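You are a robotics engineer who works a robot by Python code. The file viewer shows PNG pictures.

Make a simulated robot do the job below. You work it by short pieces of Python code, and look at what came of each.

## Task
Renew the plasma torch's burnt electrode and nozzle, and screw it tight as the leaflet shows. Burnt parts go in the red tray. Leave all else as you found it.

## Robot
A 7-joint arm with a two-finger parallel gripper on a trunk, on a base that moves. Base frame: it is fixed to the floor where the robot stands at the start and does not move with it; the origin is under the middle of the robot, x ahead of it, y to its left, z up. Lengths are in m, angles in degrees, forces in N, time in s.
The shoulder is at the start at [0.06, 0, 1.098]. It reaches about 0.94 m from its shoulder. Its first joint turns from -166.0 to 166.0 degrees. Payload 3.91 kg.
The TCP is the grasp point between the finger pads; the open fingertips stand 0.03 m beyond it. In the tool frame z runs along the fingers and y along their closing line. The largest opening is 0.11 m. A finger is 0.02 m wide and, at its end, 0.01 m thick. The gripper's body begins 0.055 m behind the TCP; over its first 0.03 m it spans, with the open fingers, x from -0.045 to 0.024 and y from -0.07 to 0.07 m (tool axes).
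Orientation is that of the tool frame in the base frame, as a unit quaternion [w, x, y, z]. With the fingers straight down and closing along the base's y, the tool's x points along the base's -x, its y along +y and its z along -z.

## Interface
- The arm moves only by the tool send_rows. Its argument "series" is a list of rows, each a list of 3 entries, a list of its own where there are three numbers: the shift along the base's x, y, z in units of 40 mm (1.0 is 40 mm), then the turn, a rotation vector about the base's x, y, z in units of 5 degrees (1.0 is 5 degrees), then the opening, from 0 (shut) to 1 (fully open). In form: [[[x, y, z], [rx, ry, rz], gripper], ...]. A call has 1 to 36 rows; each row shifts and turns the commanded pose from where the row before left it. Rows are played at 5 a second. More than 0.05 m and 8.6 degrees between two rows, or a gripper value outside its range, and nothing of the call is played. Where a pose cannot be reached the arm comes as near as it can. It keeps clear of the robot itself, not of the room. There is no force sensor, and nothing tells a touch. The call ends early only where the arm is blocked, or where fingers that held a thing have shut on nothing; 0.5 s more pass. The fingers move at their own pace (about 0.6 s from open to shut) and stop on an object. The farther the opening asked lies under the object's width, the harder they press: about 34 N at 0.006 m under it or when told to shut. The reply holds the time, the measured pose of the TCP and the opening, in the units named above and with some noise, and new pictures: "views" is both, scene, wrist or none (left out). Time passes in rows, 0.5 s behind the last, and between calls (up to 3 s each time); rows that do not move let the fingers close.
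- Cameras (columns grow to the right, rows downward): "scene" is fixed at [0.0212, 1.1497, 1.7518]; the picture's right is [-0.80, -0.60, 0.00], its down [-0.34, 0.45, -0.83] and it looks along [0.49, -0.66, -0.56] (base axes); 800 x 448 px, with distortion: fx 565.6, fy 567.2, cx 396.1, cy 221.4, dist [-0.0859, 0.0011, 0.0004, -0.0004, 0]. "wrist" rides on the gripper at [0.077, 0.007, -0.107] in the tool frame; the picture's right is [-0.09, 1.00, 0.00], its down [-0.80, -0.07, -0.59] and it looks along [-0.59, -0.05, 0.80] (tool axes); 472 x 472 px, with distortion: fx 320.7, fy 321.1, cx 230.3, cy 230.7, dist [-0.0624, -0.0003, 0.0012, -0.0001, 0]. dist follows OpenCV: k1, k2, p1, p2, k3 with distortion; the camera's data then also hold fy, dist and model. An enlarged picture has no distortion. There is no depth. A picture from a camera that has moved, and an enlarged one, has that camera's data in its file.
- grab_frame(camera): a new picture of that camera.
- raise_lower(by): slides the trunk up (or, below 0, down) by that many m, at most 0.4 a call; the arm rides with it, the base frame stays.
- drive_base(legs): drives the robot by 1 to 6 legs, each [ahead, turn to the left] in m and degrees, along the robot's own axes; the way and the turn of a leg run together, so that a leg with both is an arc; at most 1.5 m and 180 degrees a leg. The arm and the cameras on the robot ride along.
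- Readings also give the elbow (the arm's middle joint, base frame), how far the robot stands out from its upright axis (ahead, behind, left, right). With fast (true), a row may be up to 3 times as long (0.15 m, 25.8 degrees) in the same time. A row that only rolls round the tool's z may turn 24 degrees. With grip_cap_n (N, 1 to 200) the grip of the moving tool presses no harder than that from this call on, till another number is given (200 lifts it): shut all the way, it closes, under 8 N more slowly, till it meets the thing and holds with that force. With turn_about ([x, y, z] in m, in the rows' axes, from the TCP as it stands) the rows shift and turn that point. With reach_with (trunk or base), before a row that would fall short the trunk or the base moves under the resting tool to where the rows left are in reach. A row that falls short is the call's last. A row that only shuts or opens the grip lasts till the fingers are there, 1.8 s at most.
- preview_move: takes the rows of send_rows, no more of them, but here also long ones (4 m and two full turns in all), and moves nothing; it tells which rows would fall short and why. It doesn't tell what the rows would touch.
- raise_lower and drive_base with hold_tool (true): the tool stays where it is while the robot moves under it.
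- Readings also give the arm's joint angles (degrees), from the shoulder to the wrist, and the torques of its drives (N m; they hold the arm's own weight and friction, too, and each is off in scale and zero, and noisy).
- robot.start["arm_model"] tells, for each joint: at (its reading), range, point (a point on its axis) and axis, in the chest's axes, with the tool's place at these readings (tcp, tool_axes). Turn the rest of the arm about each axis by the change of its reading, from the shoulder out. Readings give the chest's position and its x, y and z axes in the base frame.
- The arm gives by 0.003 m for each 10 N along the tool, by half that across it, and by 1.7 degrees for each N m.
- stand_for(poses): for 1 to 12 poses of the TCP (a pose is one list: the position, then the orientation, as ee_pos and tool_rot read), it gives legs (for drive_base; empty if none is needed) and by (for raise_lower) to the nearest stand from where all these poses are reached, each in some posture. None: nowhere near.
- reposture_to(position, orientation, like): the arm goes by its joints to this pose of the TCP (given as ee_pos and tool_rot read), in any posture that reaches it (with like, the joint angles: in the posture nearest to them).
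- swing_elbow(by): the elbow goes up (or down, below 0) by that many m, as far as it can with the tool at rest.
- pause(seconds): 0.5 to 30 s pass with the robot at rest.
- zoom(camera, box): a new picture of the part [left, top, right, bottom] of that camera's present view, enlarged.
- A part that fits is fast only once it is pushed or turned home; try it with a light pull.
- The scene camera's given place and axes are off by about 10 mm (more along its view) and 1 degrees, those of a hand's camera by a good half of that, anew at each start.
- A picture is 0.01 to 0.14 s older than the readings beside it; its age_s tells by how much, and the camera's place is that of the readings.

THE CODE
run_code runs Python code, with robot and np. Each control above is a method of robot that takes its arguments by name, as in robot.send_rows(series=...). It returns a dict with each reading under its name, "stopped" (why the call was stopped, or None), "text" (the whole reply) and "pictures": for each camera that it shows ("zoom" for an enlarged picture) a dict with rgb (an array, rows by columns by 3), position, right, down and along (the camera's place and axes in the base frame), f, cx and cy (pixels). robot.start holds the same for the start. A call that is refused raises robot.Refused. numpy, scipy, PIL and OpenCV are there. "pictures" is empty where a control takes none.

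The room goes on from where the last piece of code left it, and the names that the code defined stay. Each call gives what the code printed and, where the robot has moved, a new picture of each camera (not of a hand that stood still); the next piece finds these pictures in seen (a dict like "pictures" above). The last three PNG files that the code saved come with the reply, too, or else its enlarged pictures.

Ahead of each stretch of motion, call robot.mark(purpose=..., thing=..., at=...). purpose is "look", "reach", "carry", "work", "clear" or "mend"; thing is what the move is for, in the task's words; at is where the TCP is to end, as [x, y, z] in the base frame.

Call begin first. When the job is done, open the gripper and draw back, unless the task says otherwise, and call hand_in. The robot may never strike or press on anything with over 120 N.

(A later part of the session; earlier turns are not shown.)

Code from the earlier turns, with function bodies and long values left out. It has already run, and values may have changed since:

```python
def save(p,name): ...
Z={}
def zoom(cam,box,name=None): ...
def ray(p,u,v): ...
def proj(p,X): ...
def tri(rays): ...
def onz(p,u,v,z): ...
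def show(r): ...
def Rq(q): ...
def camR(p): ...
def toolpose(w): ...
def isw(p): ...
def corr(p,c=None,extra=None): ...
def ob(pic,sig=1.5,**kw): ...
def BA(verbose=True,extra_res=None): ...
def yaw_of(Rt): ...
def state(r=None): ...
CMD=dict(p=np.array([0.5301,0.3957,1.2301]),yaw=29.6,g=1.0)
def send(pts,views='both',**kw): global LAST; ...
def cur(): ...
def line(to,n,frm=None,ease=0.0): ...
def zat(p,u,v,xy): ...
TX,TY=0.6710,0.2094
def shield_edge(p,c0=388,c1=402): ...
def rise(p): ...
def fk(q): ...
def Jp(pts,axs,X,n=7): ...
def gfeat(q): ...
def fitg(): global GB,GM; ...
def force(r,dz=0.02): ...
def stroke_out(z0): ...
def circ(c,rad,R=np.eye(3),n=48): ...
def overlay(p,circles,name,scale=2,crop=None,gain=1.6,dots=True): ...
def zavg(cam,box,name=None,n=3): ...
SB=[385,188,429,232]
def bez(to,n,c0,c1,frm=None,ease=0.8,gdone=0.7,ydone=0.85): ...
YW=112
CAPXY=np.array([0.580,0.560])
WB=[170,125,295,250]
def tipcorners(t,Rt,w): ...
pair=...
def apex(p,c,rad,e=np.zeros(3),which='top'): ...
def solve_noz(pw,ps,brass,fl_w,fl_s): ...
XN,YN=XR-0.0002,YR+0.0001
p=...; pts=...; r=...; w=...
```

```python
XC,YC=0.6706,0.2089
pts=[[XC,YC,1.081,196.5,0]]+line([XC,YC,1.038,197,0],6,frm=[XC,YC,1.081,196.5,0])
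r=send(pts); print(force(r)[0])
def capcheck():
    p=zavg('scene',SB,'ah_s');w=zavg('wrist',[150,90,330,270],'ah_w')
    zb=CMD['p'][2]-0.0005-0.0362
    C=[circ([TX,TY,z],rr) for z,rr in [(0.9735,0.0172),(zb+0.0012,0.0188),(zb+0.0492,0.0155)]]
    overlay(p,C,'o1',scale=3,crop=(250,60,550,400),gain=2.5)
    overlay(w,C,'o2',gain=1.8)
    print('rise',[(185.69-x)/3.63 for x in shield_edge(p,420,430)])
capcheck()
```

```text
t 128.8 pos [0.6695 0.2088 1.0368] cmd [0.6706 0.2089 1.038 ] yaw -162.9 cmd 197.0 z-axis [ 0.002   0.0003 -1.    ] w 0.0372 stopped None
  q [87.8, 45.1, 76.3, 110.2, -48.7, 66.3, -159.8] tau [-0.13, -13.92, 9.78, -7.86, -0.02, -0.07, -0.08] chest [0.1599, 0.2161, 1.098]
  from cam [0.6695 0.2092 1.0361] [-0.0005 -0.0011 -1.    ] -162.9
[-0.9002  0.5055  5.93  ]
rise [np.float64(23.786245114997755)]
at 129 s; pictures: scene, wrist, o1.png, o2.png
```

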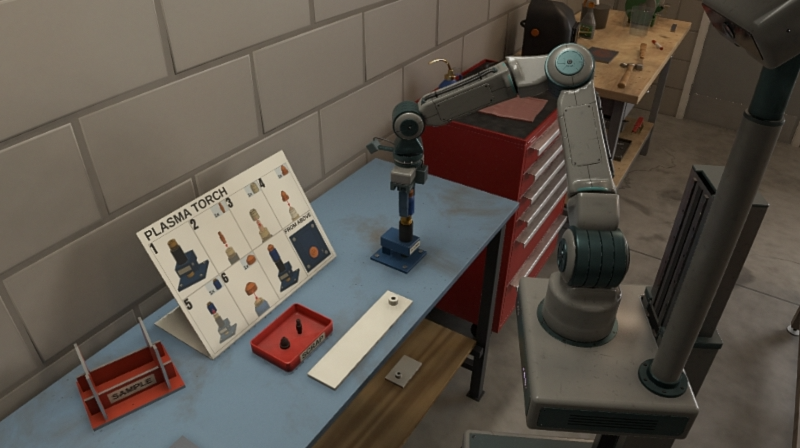

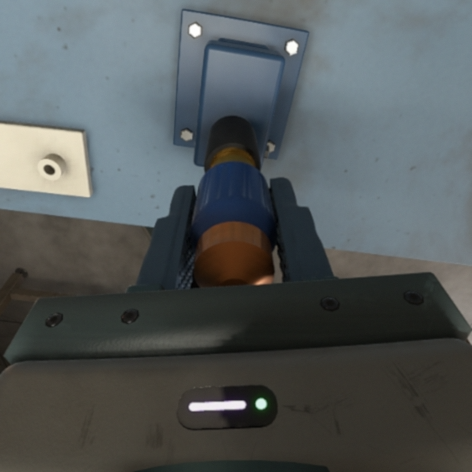

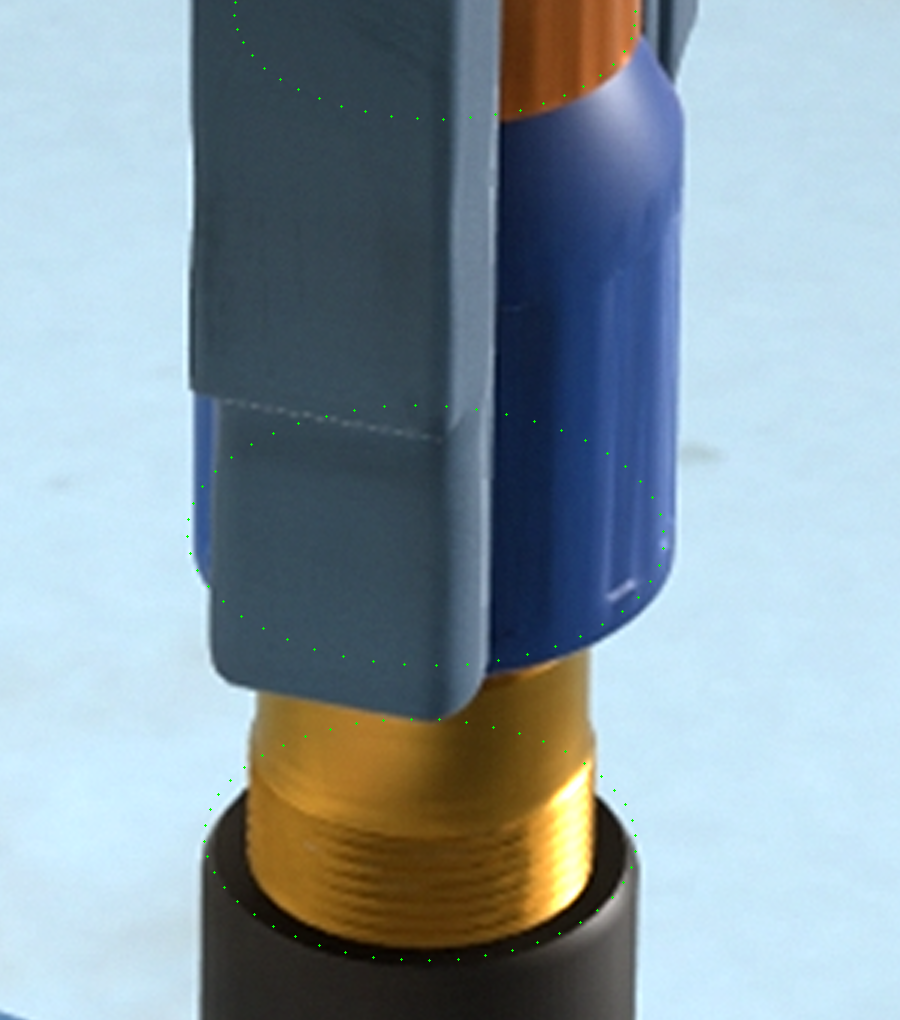

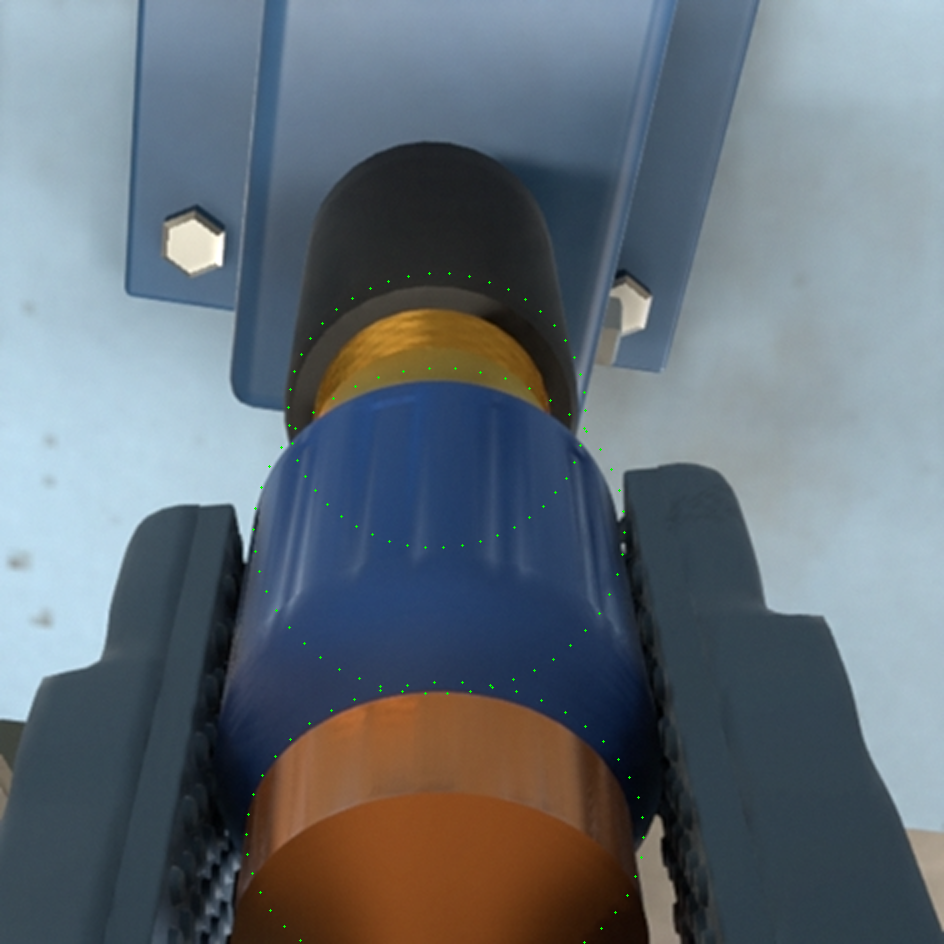

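```python
XC,YC=0.6712,0.2091
pts=[[XC,YC,1.033,197,0],[XC,YC,1.026,197,0],[XC,YC,1.021,197,0],[XC,YC,1.018,197,0]]
r=send(pts); print(force(r)[0])
capcheck()
```

```text
t 129.7 pos [0.6695 0.2079 1.0202] cmd [0.6712 0.2091 1.018 ] yaw -162.9 cmd 197.0 z-axis [ 0.  0. -1.] w 0.0372 stopped None
  q [86.5, 46.2, 74.2, 111.0, -50.4, 64.5, -158.7] tau [-0.81, -12.43, 8.93, -6.42, 0.06, -0.61, -0.02] chest [0.1597, 0.2161, 1.0981]
  from cam [0.6701 0.209  1.0194] [ 0.0001 -0.0014 -1.    ] -163.0
[ 0.6466  2.2231 -0.4913]
rise [np.float64(5.912558035752598)]
at 130 s; pictures: scene, wrist, o1.png, o2.png
```

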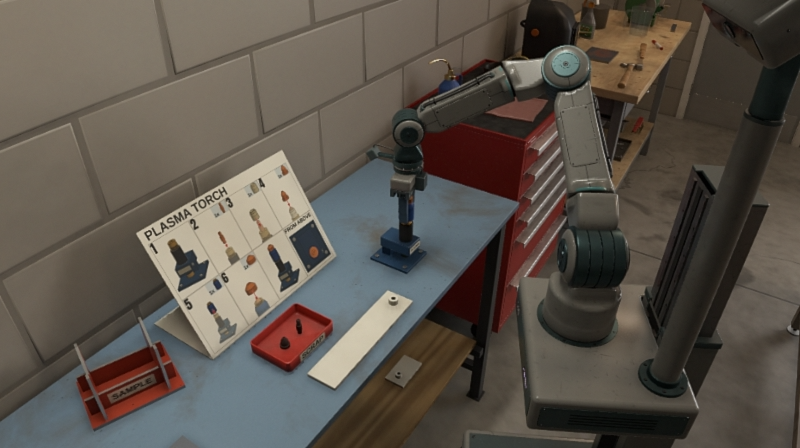

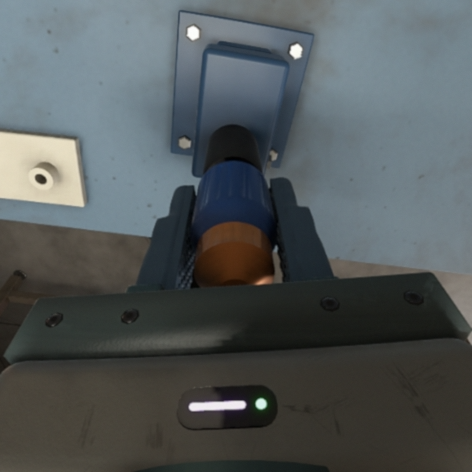

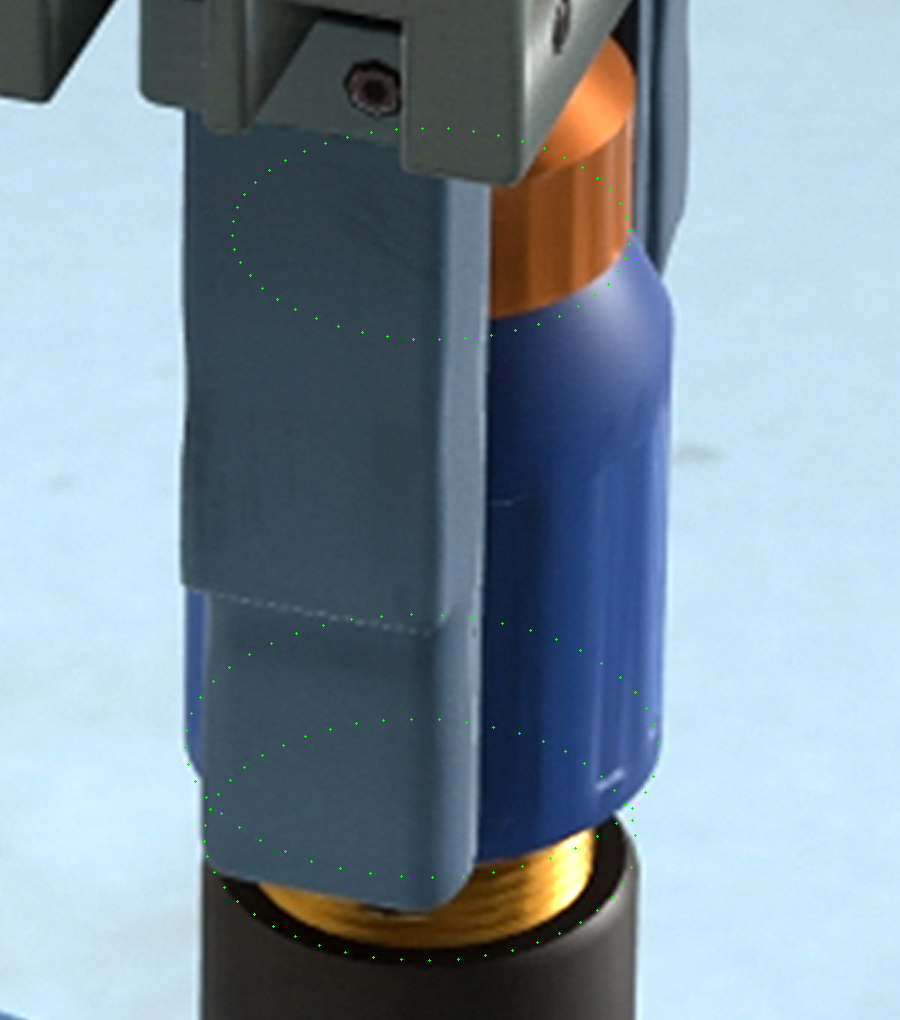

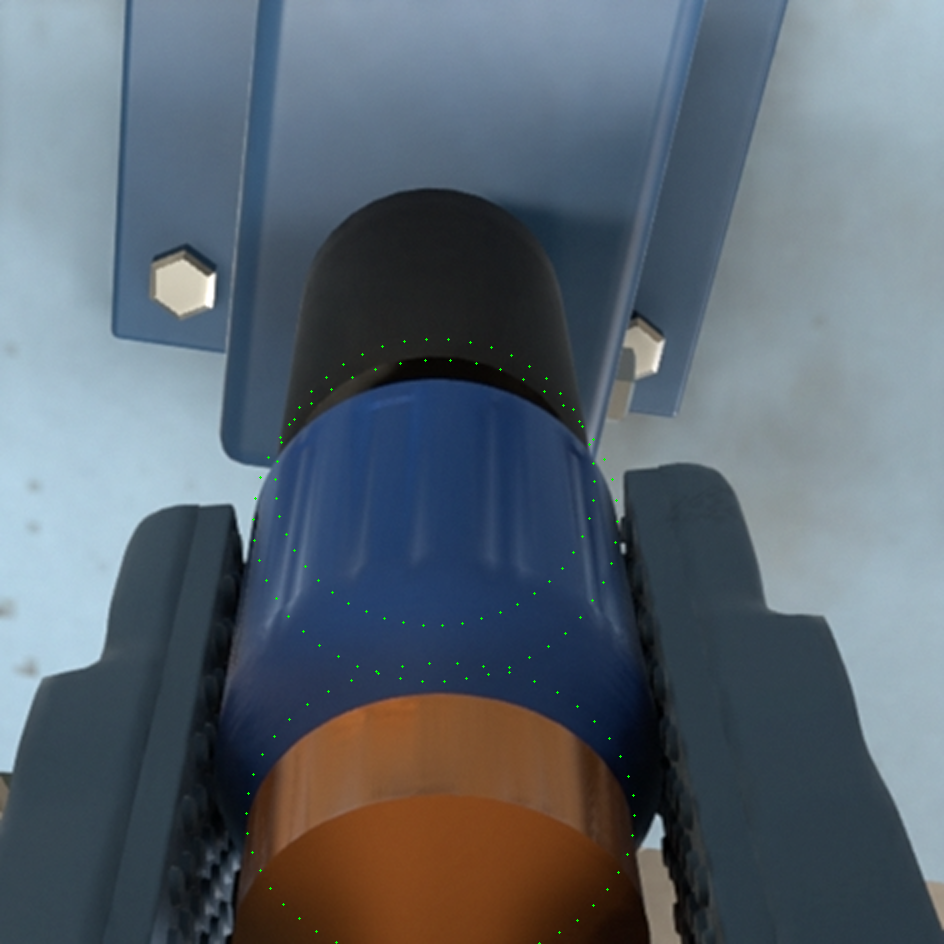

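```python
robot.mark(purpose='work',thing='screw the retaining cap tight',at=[TX,TY,1.0125])
XC,YC=0.6710,0.2094
pts=[[0.6712,0.2091,1.0179,187,0]]
pts+=line([XC,YC,1.0165,-168,0],18,frm=pts[-1])
r=send(pts); print(force(r))
def risenow():
    p=zavg('scene',SB,'h_s',n=2);save(p,'h_s.png'); e=[(185.69-x)/3.63 for x in shield_edge(p,420,430)];print('rise',e);return e
risenow();zoom('wrist',[110,90,360,340],'ai_w');
```

```text
t 133.9 pos [0.6701 0.209  1.0181] cmd [0.671  0.2094 1.0165] yaw -167.7 cmd -168.0 z-axis [ 0.  0. -1.] w 0.0369 stopped None
  q [28.7, 22.4, -6.7, 111.1, 3.4, 46.8, 160.2] tau [-0.11, -12.53, -1.3, -8.23, -0.29, -0.32, 0.01] chest [0.1595, 0.2161, 1.098]
  from cam [0.6708 0.2097 1.0167] [-0.0019 -0.0026 -1.    ] -167.8
(array([ 0.8622, -1.4998, -4.7758]), array([ 0.2724,  2.051 , -1.0033,  1.0187, -0.2098, -0.2568,  0.0578]))
rise [np.float64(4.397849462365593)]
at 134 s; pictures: scene, wrist, h_s.png, ai_w.png
```

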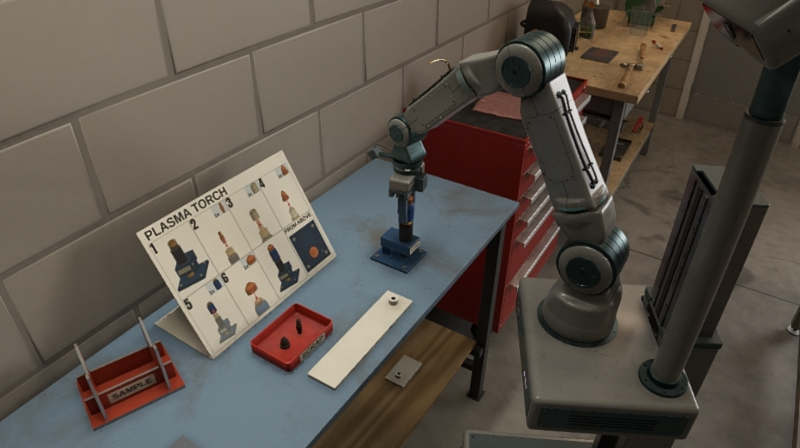

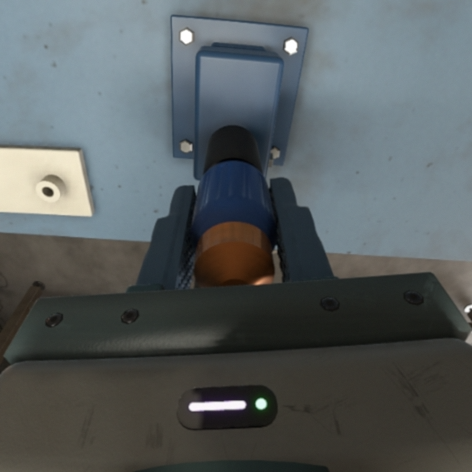

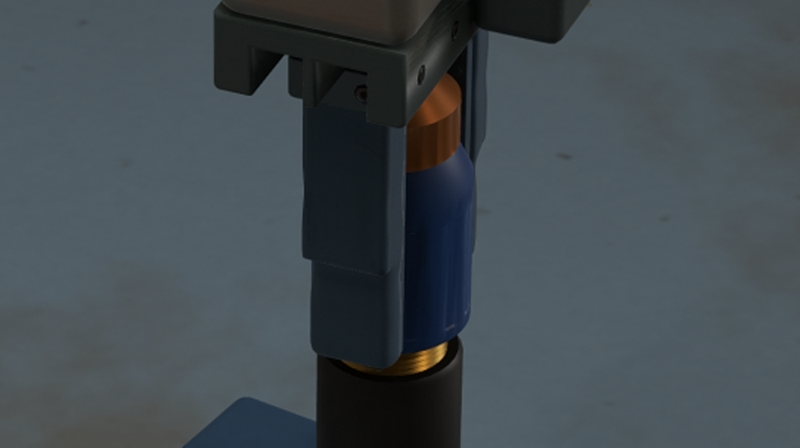

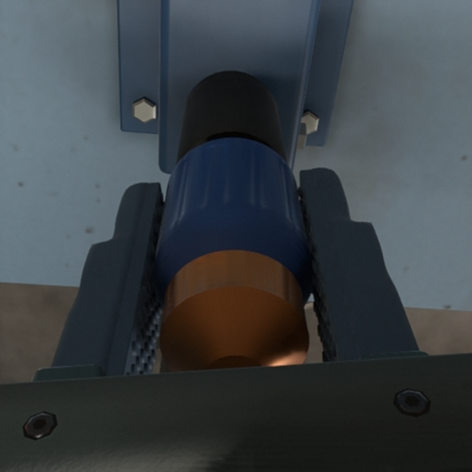

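```python
def stroke_in(z0,yend=-168):
    pts=[[XC,YC,z0,CMD['yaw'],0.44]]
    pts+=line([0.6712,0.2091,z0,197,0.44],16,frm=pts[-1])
    pts+=[[0.6712,0.2091,z0,197,0.0]]
    n=int(np.ceil((197-yend)/21.5))
    pts+=line([XC,YC,z0-0.0018*(197-yend)/365,yend,0],n,frm=pts[-1])
    r=send(pts);print(force(r))
    return r,risenow()
r,e=stroke_in(1.0175)
if not r['stopped'] and e and 2.6<e[0]<3.2:
    r,e=stroke_in(1.0160)
```

```text
t 142.2 pos [0.6689 0.2088 1.015 ] cmd [0.671  0.2094 1.0157] yaw -168.2 cmd -168.0 z-axis [ 0.0024 -0.0038 -1.    ] w 0.0376 stopped None
  q [26.7, 22.6, -9.0, 111.3, 4.5, 46.3, 159.6] tau [-0.72, -12.82, -0.49, -8.57, -0.02, -0.02, -0.02] chest [0.1597, 0.2162, 1.0979]
  from cam [0.6704 0.2102 1.0145] [ 0.0023 -0.0027 -1.    ] -168.1
(array([ 0.0926,  0.2946, -3.4176]), array([-0.3376,  1.7266, -0.0252,  0.6449,  0.0602,  0.0432,  0.0278]))
rise [np.float64(2.88333750730445)]
t 150.6 pos [0.6698 0.2086 1.013 ] cmd [0.671  0.2094 1.0142] yaw -168.4 cmd -168.0 z-axis [-0.004  -0.0004 -1.    ] w 0.0372 stopped None
  q [26.4, 22.8, -9.3, 111.3, 4.8, 46.3, 159.6] tau [-1.01, -13.17, -0.27, -7.85, 0.13, -0.06, 0.04] chest [0.1597, 0.2161, 1.0981]
  from cam [0.6702 0.21   1.0134] [-0.     -0.0005 -1.    ] -168.3
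(array([-0.1107,  0.9966, -3.4631]), array([-0.6276,  1.4078,  0.2218,  1.3461,  0.2102,  0.0032,  0.0878]))
rise [np.float64(1.4292787291850104)]
at 151 s; pictures: scene, wrist, h_s.png
```

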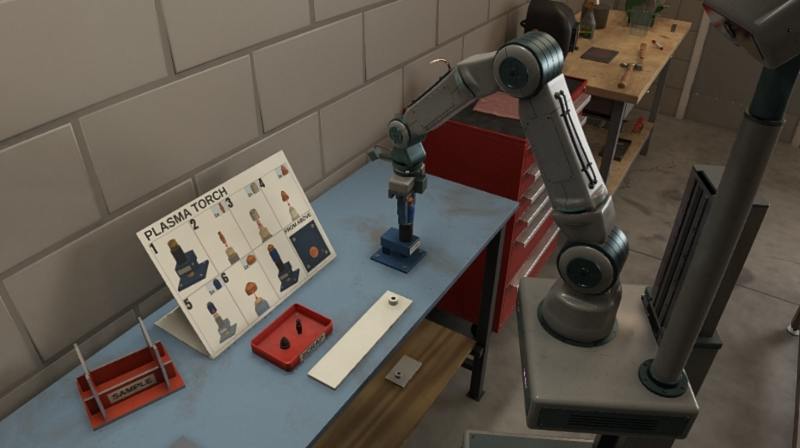

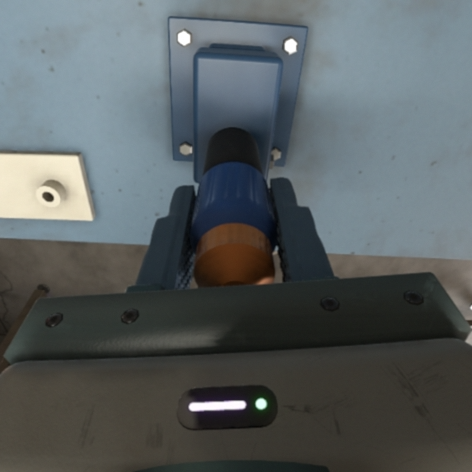

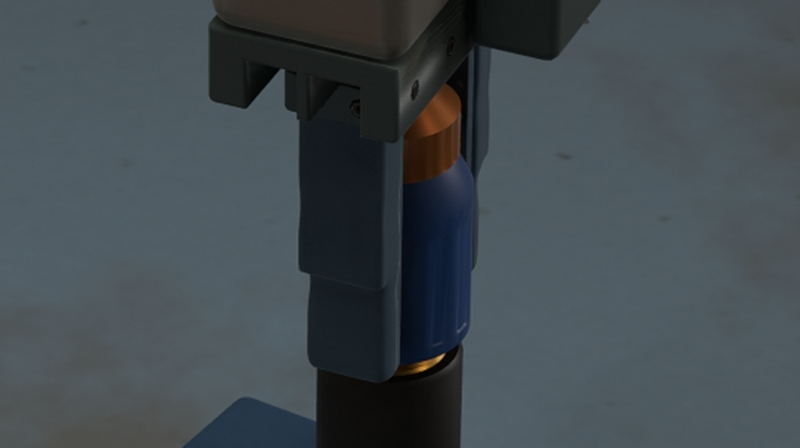

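```python
r,e=stroke_in(1.0145,yend=-105)
WC=[170,140,300,270]
zavg('wrist',WC,'tight0',n=2)
y=-105
while r['joint torques'][6]<0.25 and y>-160 and not r['stopped']:
    y-=15
    r=send(line([XC,YC,CMD['p'][2]-0.00007,y,0],2),views='none')
risenow();w=zavg('wrist',WC,'tight1',n=2)
pair(Z['tight0'],w,'o2',scale=1,gain=2.2)
```

```text
t 158.7 pos [0.6697 0.2091 1.0118] cmd [0.671  0.2094 1.013 ] yaw -105.3 cmd -105.0 z-axis [ 0.004 -0.002 -1.   ] w 0.0374 stopped None
  q [38.6, 22.7, 5.4, 111.5, -3.1, 45.7, 103.3] tau [-1.33, -14.59, 1.55, -8.11, 0.23, 0.26, 0.05] chest [0.1601, 0.216, 1.0976]
  from cam [0.6705 0.2092 1.0114] [ 0.0037 -0.0024 -1.    ] -105.2
(array([-1.5942,  2.1465, -0.001 ]), array([-0.9476,  0.0355,  0.9773,  1.068 ,  0.3102,  0.3232,  0.0978]))
rise []
t 159.4 pos [0.6695 0.2092 1.0117] cmd [0.671  0.2094 1.0129] yaw -120.2 cmd -120.0 z-axis [ 0.003  -0.0052 -1.    ] w 0.0374 stopped None
  q [35.5, 22.6, 1.7, 111.5, -1.2, 45.7, 116.5] tau [-1.47, -14.55, 1.55, -8.1, 0.29, 0.2, -0.02] chest [0.16, 0.2159, 1.0976]
t 160.1 pos [0.6693 0.2094 1.0117] cmd [0.671  0.2094 1.0129] yaw -134.7 cmd -135.0 z-axis [ 0.0015 -0.0037 -1.    ] w 0.0374 stopped None
  q [32.5, 22.6, -1.9, 111.5, 0.7, 45.8, 129.5] tau [-1.75, -14.32, 1.53, -9.24, 0.44, -0.07, 0.23] chest [0.1598, 0.2159, 1.0976]
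t 160.8 pos [0.6706 0.2084 1.011 ] cmd [0.671  0.2094 1.0128] yaw -149.0 cmd -150.0 z-axis [-0.0014 -0.0025 -1.    ] w 0.0374 stopped None
  q [29.5, 22.8, -5.5, 111.4, 2.7, 45.9, 142.2] tau [-0.77, -13.94, 0.24, -10.5, 0.59, -0.31, 0.72] chest [0.1597, 0.216, 1.0976]
rise []
at 161 s; pictures: scene, wrist, h_s.png, o2.png
```

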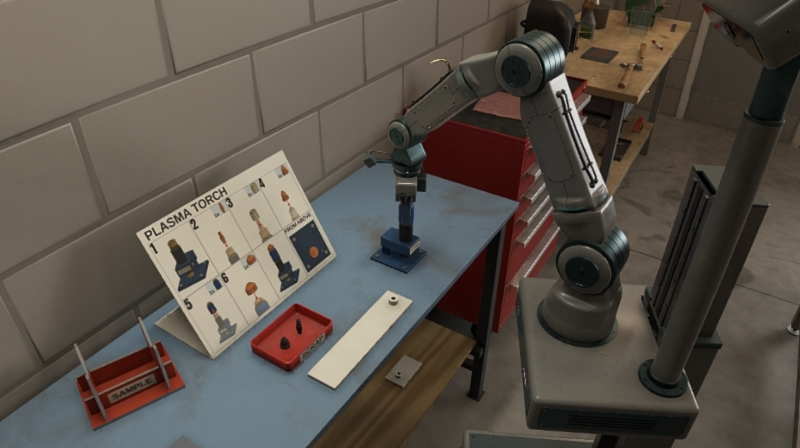

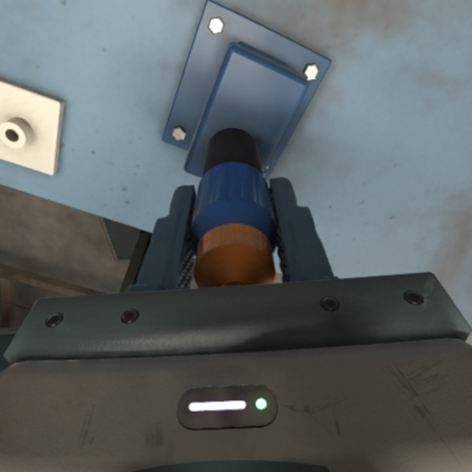

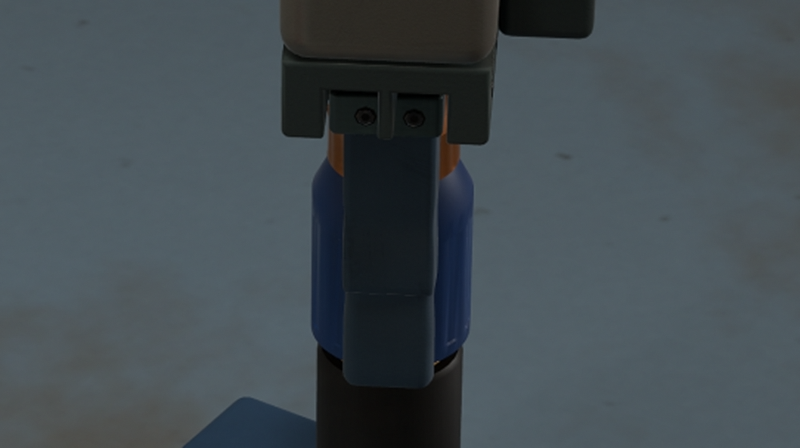

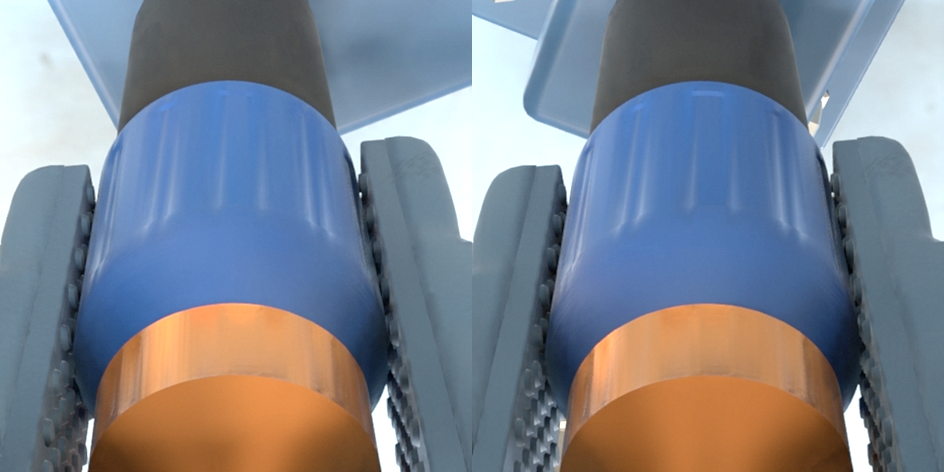

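```python
r=send(line([XC,YC,CMD['p'][2]-0.0002,-158,0],2),views='none')
w=zavg('wrist',WC,'tight2',n=2)
pair(Z['tight1'],w,'o2',scale=1,gain=2.2)
p=zavg('scene',SB,'aj_s')
pair(Z['h_s'],p,'o1',crop=(300,130,490,400),scale=3,gain=3)
```

```text
t 161.5 pos [0.6712 0.2098 1.0113] cmd [0.671  0.2094 1.0126] yaw -157.0 cmd -158.0 z-axis [-0.002  -0.0004 -1.    ] w 0.0375 stopped None
  q [28.1, 22.9, -7.4, 111.3, 3.9, 46.1, 149.1] tau [-0.18, -14.22, -0.89, -8.14, 0.38, 0.3, 0.62] chest [0.1601, 0.2163, 1.0976]
at 161 s; pictures: scene, wrist, o2.png, o1.png
```

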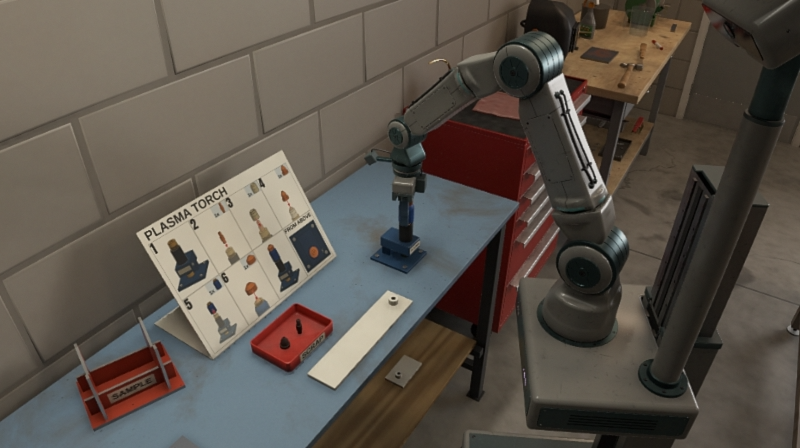

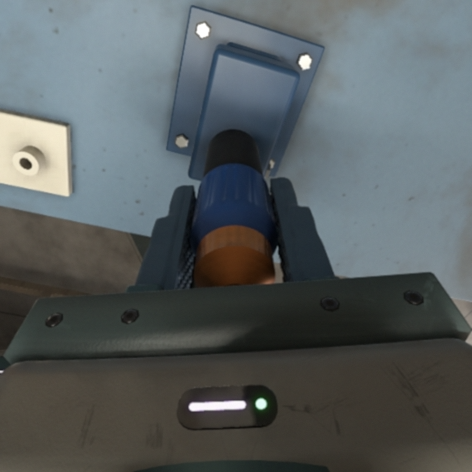

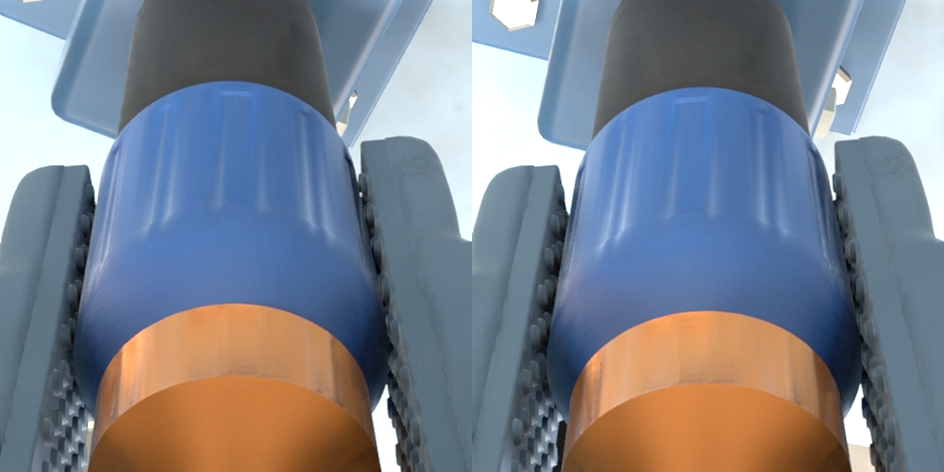

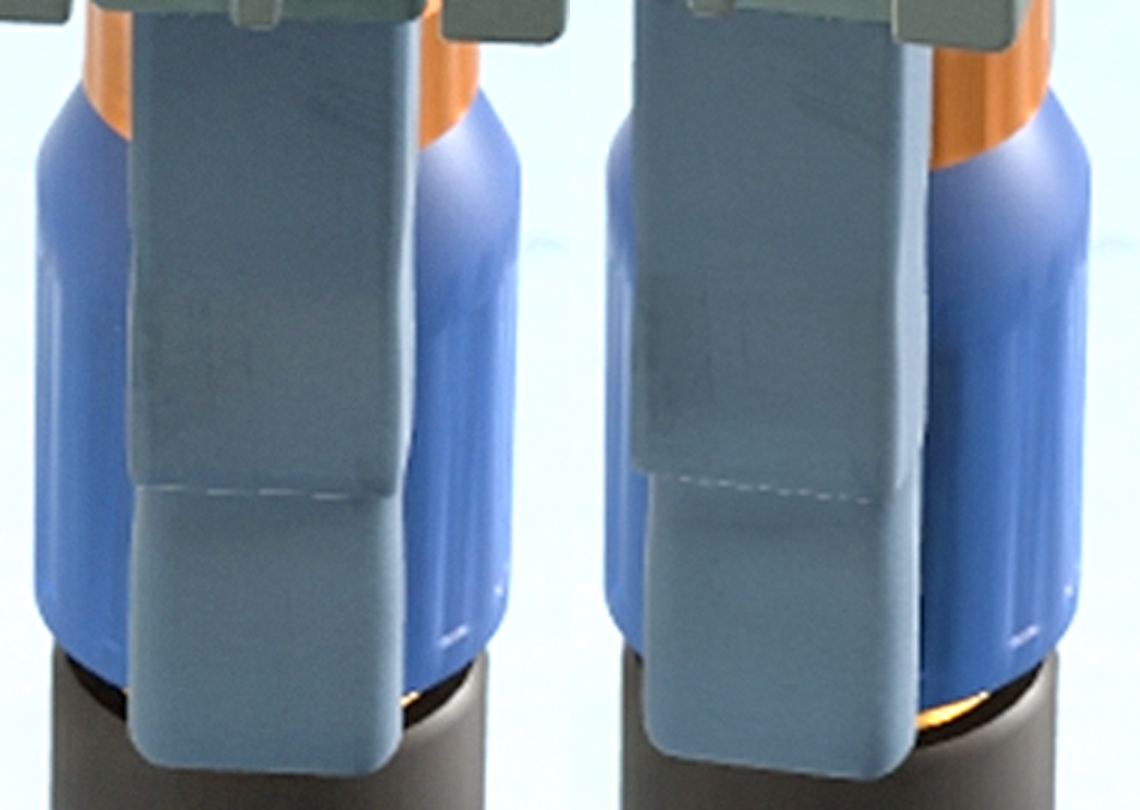

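```python
robot.mark(purpose='reach',thing='torch shield',at=[TX,TY,1.060])
pts=[[XC,YC,1.0126,-157,0.44]]
pts+=line([XC+0.0003,YC,1.0605,-140,0.42],5,frm=pts[-1],ease=0.6)
r=send(pts,views='none')
w=zavg('wrist',WB,'ak_w',n=2);p=zavg('scene',SB,'ak_s')
t,Rt=toolpose(w)
C=[circ([TX,TY,z],rr) for z,rr in [(1.0254,0.0155),(1.037,0.0155)]]+[tipcorners(t,Rt,0.0462)]
overlay(p,C,'o1',scale=3,crop=(250,50,550,400),gain=2.5)
overlay(w,C,'o2',gain=1.8)
```

```text
t 163.2 pos [0.671  0.2098 1.0602] cmd [0.6713 0.2094 1.0605] yaw -139.9 cmd -140.0 z-axis [ 0.0033 -0.0031 -1.    ] w 0.0455 stopped None
  q [31.9, 18.6, -2.6, 108.6, 0.9, 52.7, 134.6] tau [-0.53, -13.57, -0.12, -9.72, -0.07, -0.15, 0.03] chest [0.1598, 0.2163, 1.0978]
at 163 s; pictures: scene, wrist, o1.png, o2.png
```

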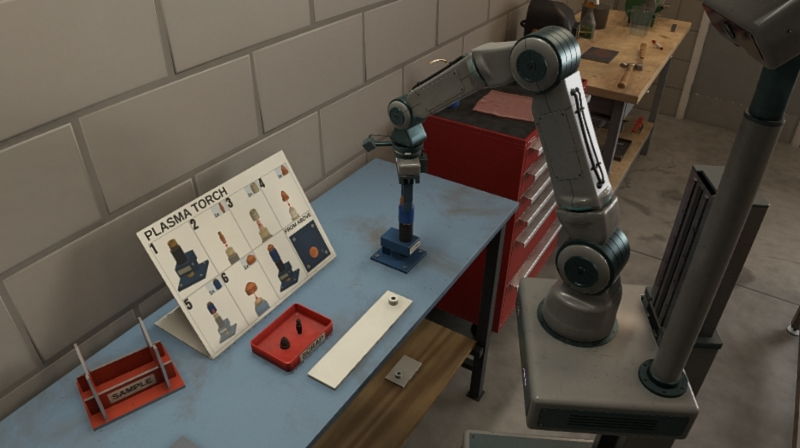

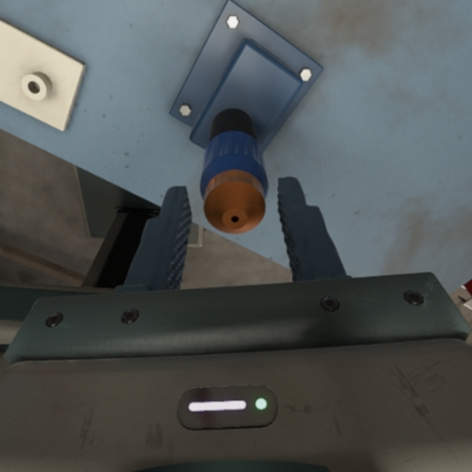

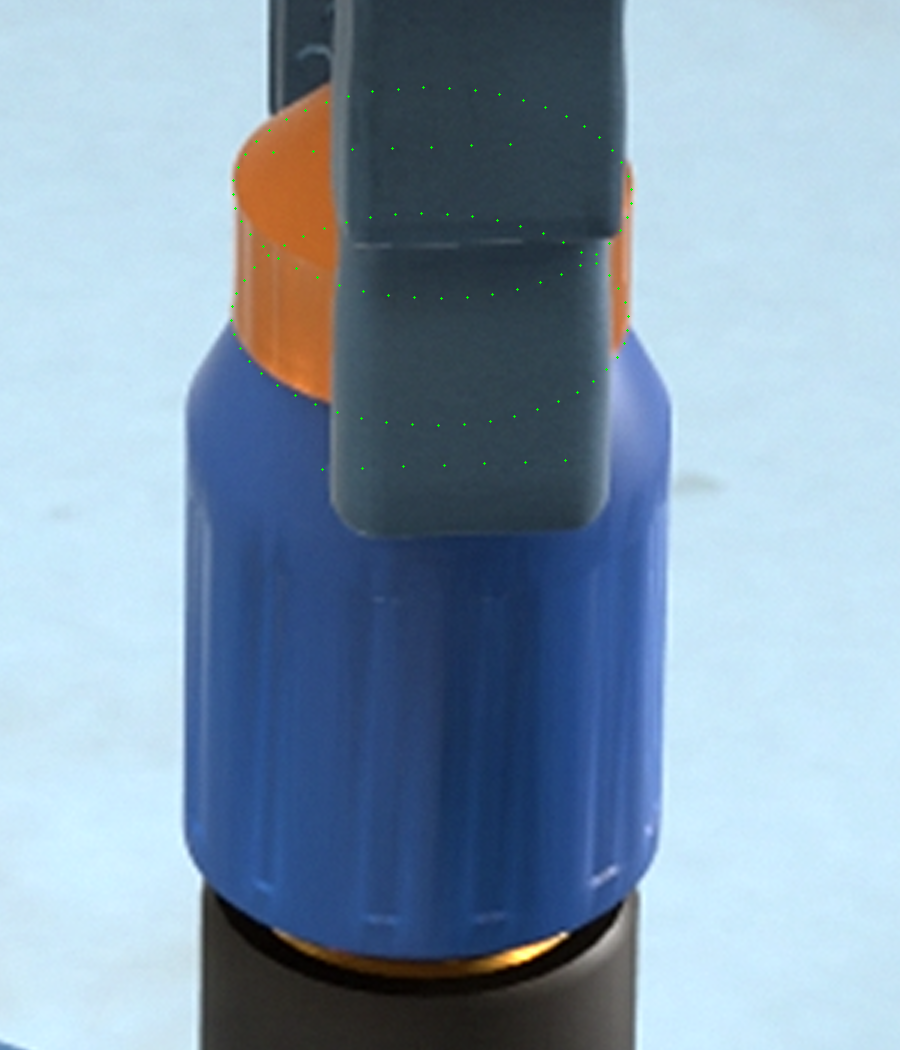

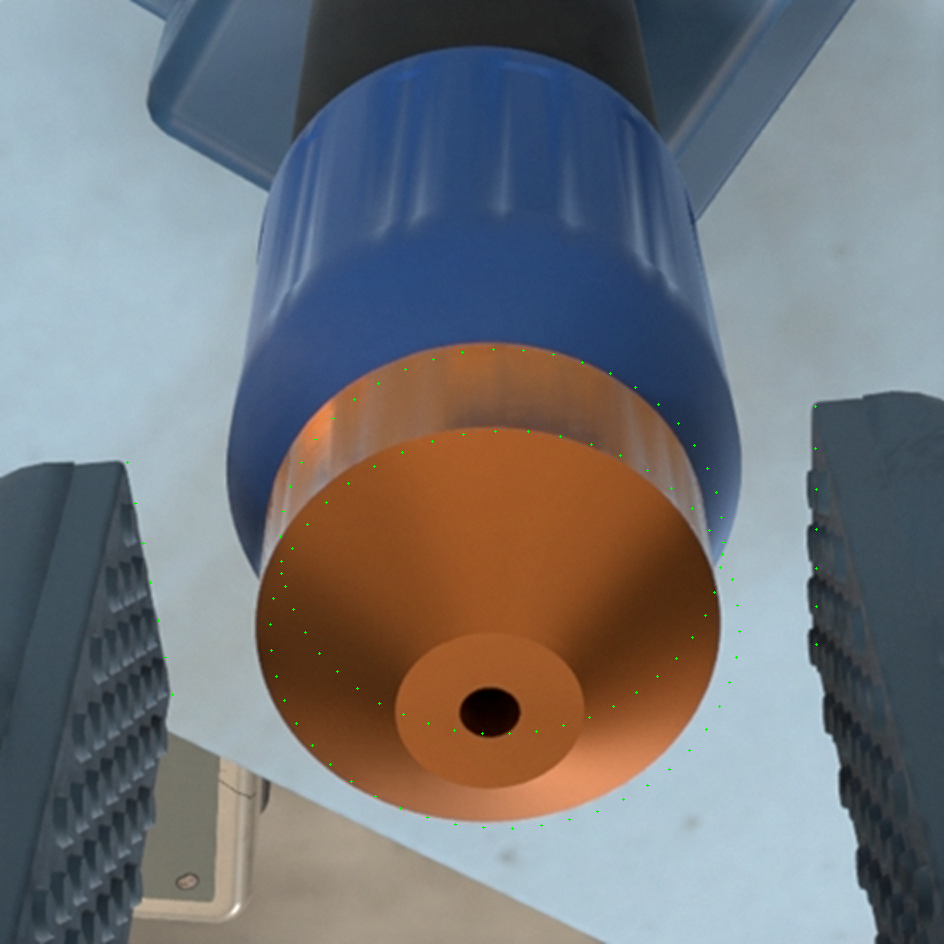

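```python
robot.mark(purpose='work',thing='screw the torch shield tight',at=[TX,TY,1.060])
XS=XC+0.0006;YS=YC-0.0004
r=send([[XS,YS,1.0600,-140,0.0]],views='none')
w0=zavg('wrist',WB,'al_w0',n=2)
r=send(line([XS,YS,1.0598,-150,0],3),views='none')
w=zavg('wrist',WB,'al_w',n=2)
pair(w0,w,'o2',crop=(100,0,380,430),gain=1.8)
```

```text
t 163.8 pos [0.6715 0.2093 1.0602] cmd [0.6716 0.209  1.06  ] yaw -140.0 cmd -140.0 z-axis [ 0.0007 -0.0019 -1.    ] w 0.0296 stopped None
  q [32.0, 18.7, -2.6, 108.5, 0.9, 52.8, 134.6] tau [-0.12, -13.59, -0.42, -10.33, -0.15, -0.17, -0.02] chest [0.1598, 0.2164, 1.0978]
t 164.7 pos [0.6715 0.2093 1.0601] cmd [0.6716 0.209  1.0598] yaw -149.0 cmd -150.0 z-axis [ 0.0005 -0.0019 -1.    ] w 0.0297 stopped None
  q [30.4, 18.8, -4.5, 108.4, 1.7, 52.8, 143.0] tau [-0.28, -12.37, -1.06, -9.41, 0.16, -0.08, 0.45] chest [0.1597, 0.2163, 1.0979]
at 165 s; pictures: scene, wrist, o2.png
```

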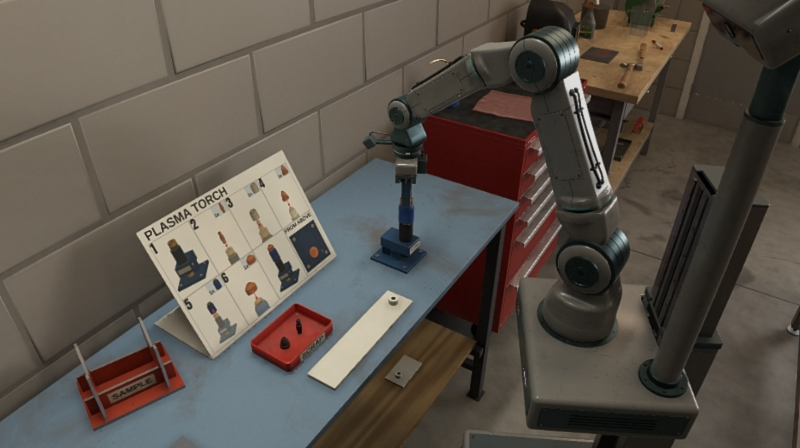

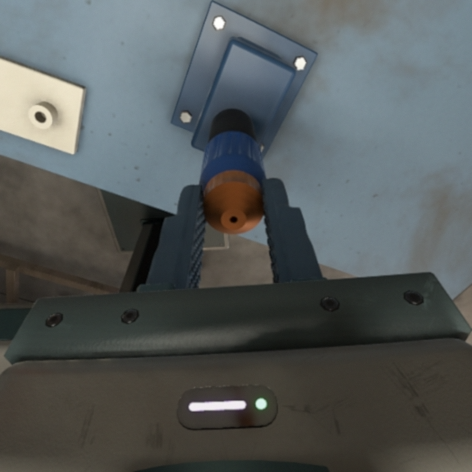

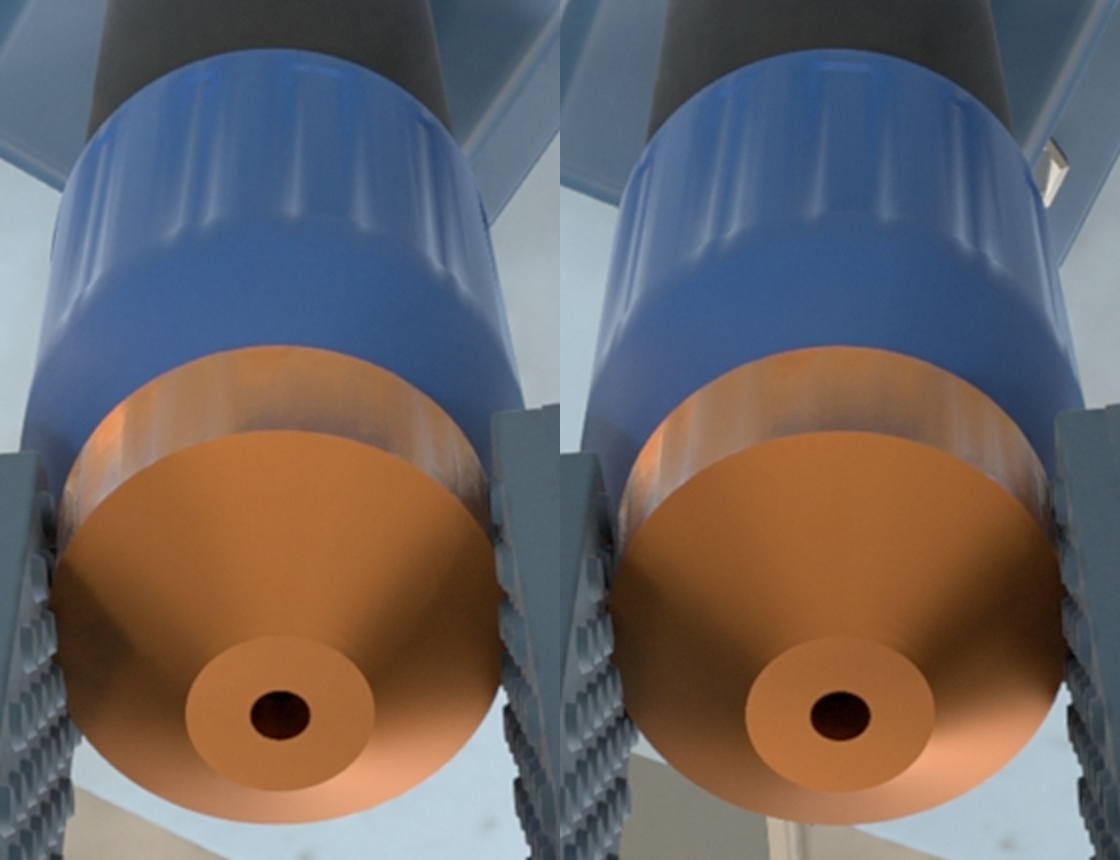

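```python
robot.mark(purpose='clear',thing='plasma torch',at=[0.58,0.20,1.21])
pts=[[XS,YS,1.060,-149.5,0.5]]
pts+=bez([0.58,0.20,1.21,-90,1.0],10,[0,0,0.08],[0.04,0,-0.03],frm=pts[-1],ydone=1.0)
r=send(pts)
p=zavg('scene',SB,'fin_s',n=4)
print(shield_edge(Z['ref_s']),shield_edge(p),shield_edge(Z['ref_s'],420,430),shield_edge(p,420,430))
pair(Z['ref_s'],p,'o1',crop=(300,50,490,410),scale=2,gain=2.5)
zoom('scene',[240,275,420,395],'fin_tray');
```

```text
t 167.4 pos [0.5782 0.2008 1.2093] cmd [0.58 0.2  1.21] yaw -89.8 cmd -90.0 z-axis [ 0.0028  0.     -1.    ] w 0.1098 stopped None
  q [35.0, -2.4, -1.6, 109.2, -0.2, 73.0, 82.8] tau [-0.31, -7.58, 0.03, -11.81, -0.02, 0.02, 0.01] chest [0.1598, 0.2162, 1.0978]
  from cam [0.5783 0.2011 1.2083] [ 0.0038 -0.0012 -1.    ] -89.8
[np.float64(189.7268907563025)] [np.float64(189.60270270270271)] [np.float64(185.68965517241378)] [np.float64(185.8023560209424)]
at 167 s; pictures: scene, wrist, o1.png, fin_tray.png
```

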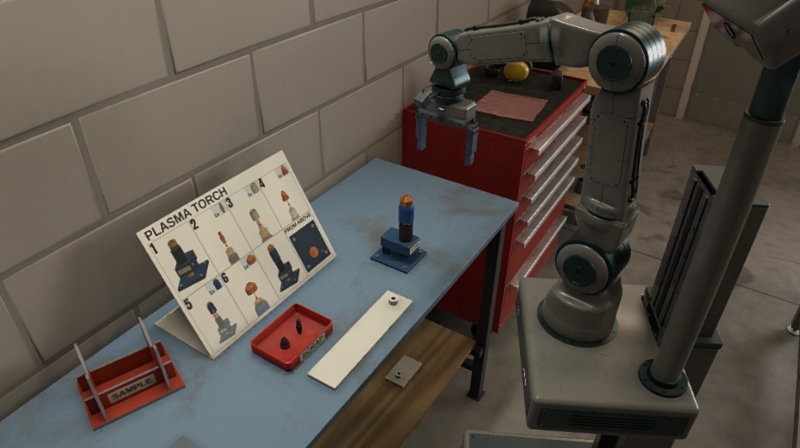

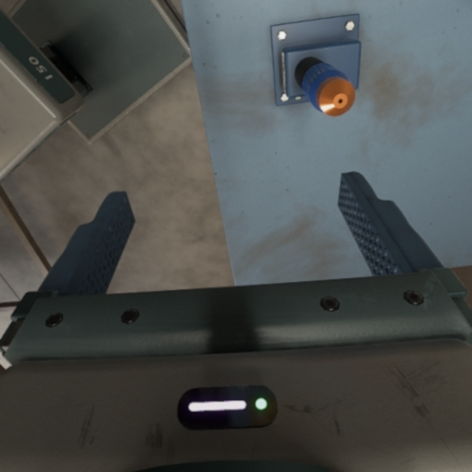

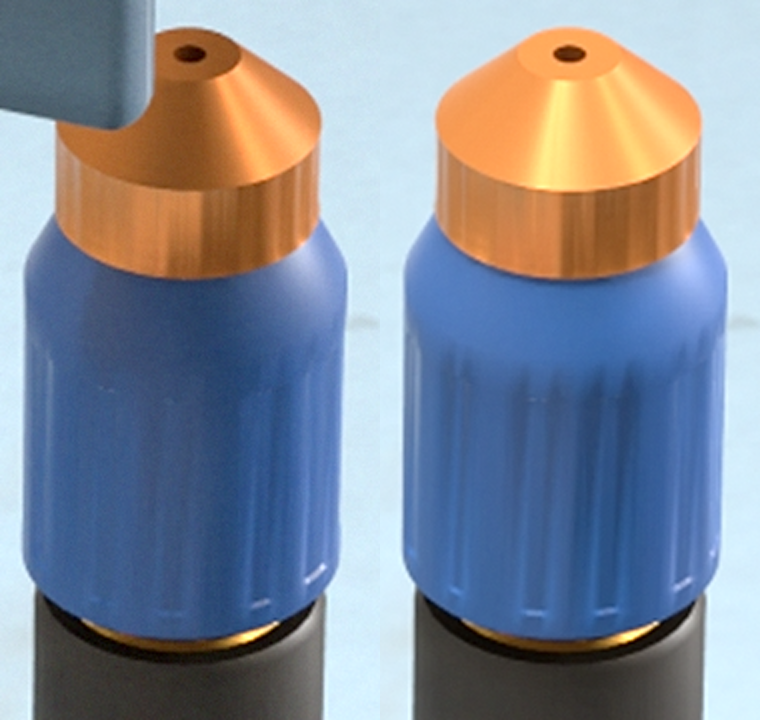

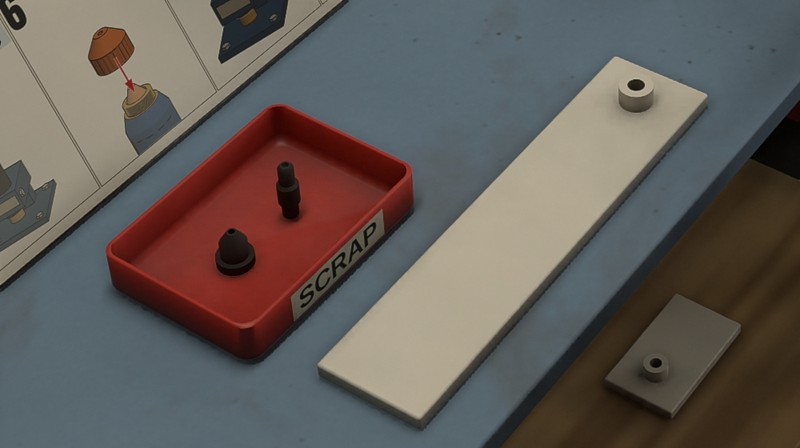

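Request:
hand_in()

```text
Handed in.
```

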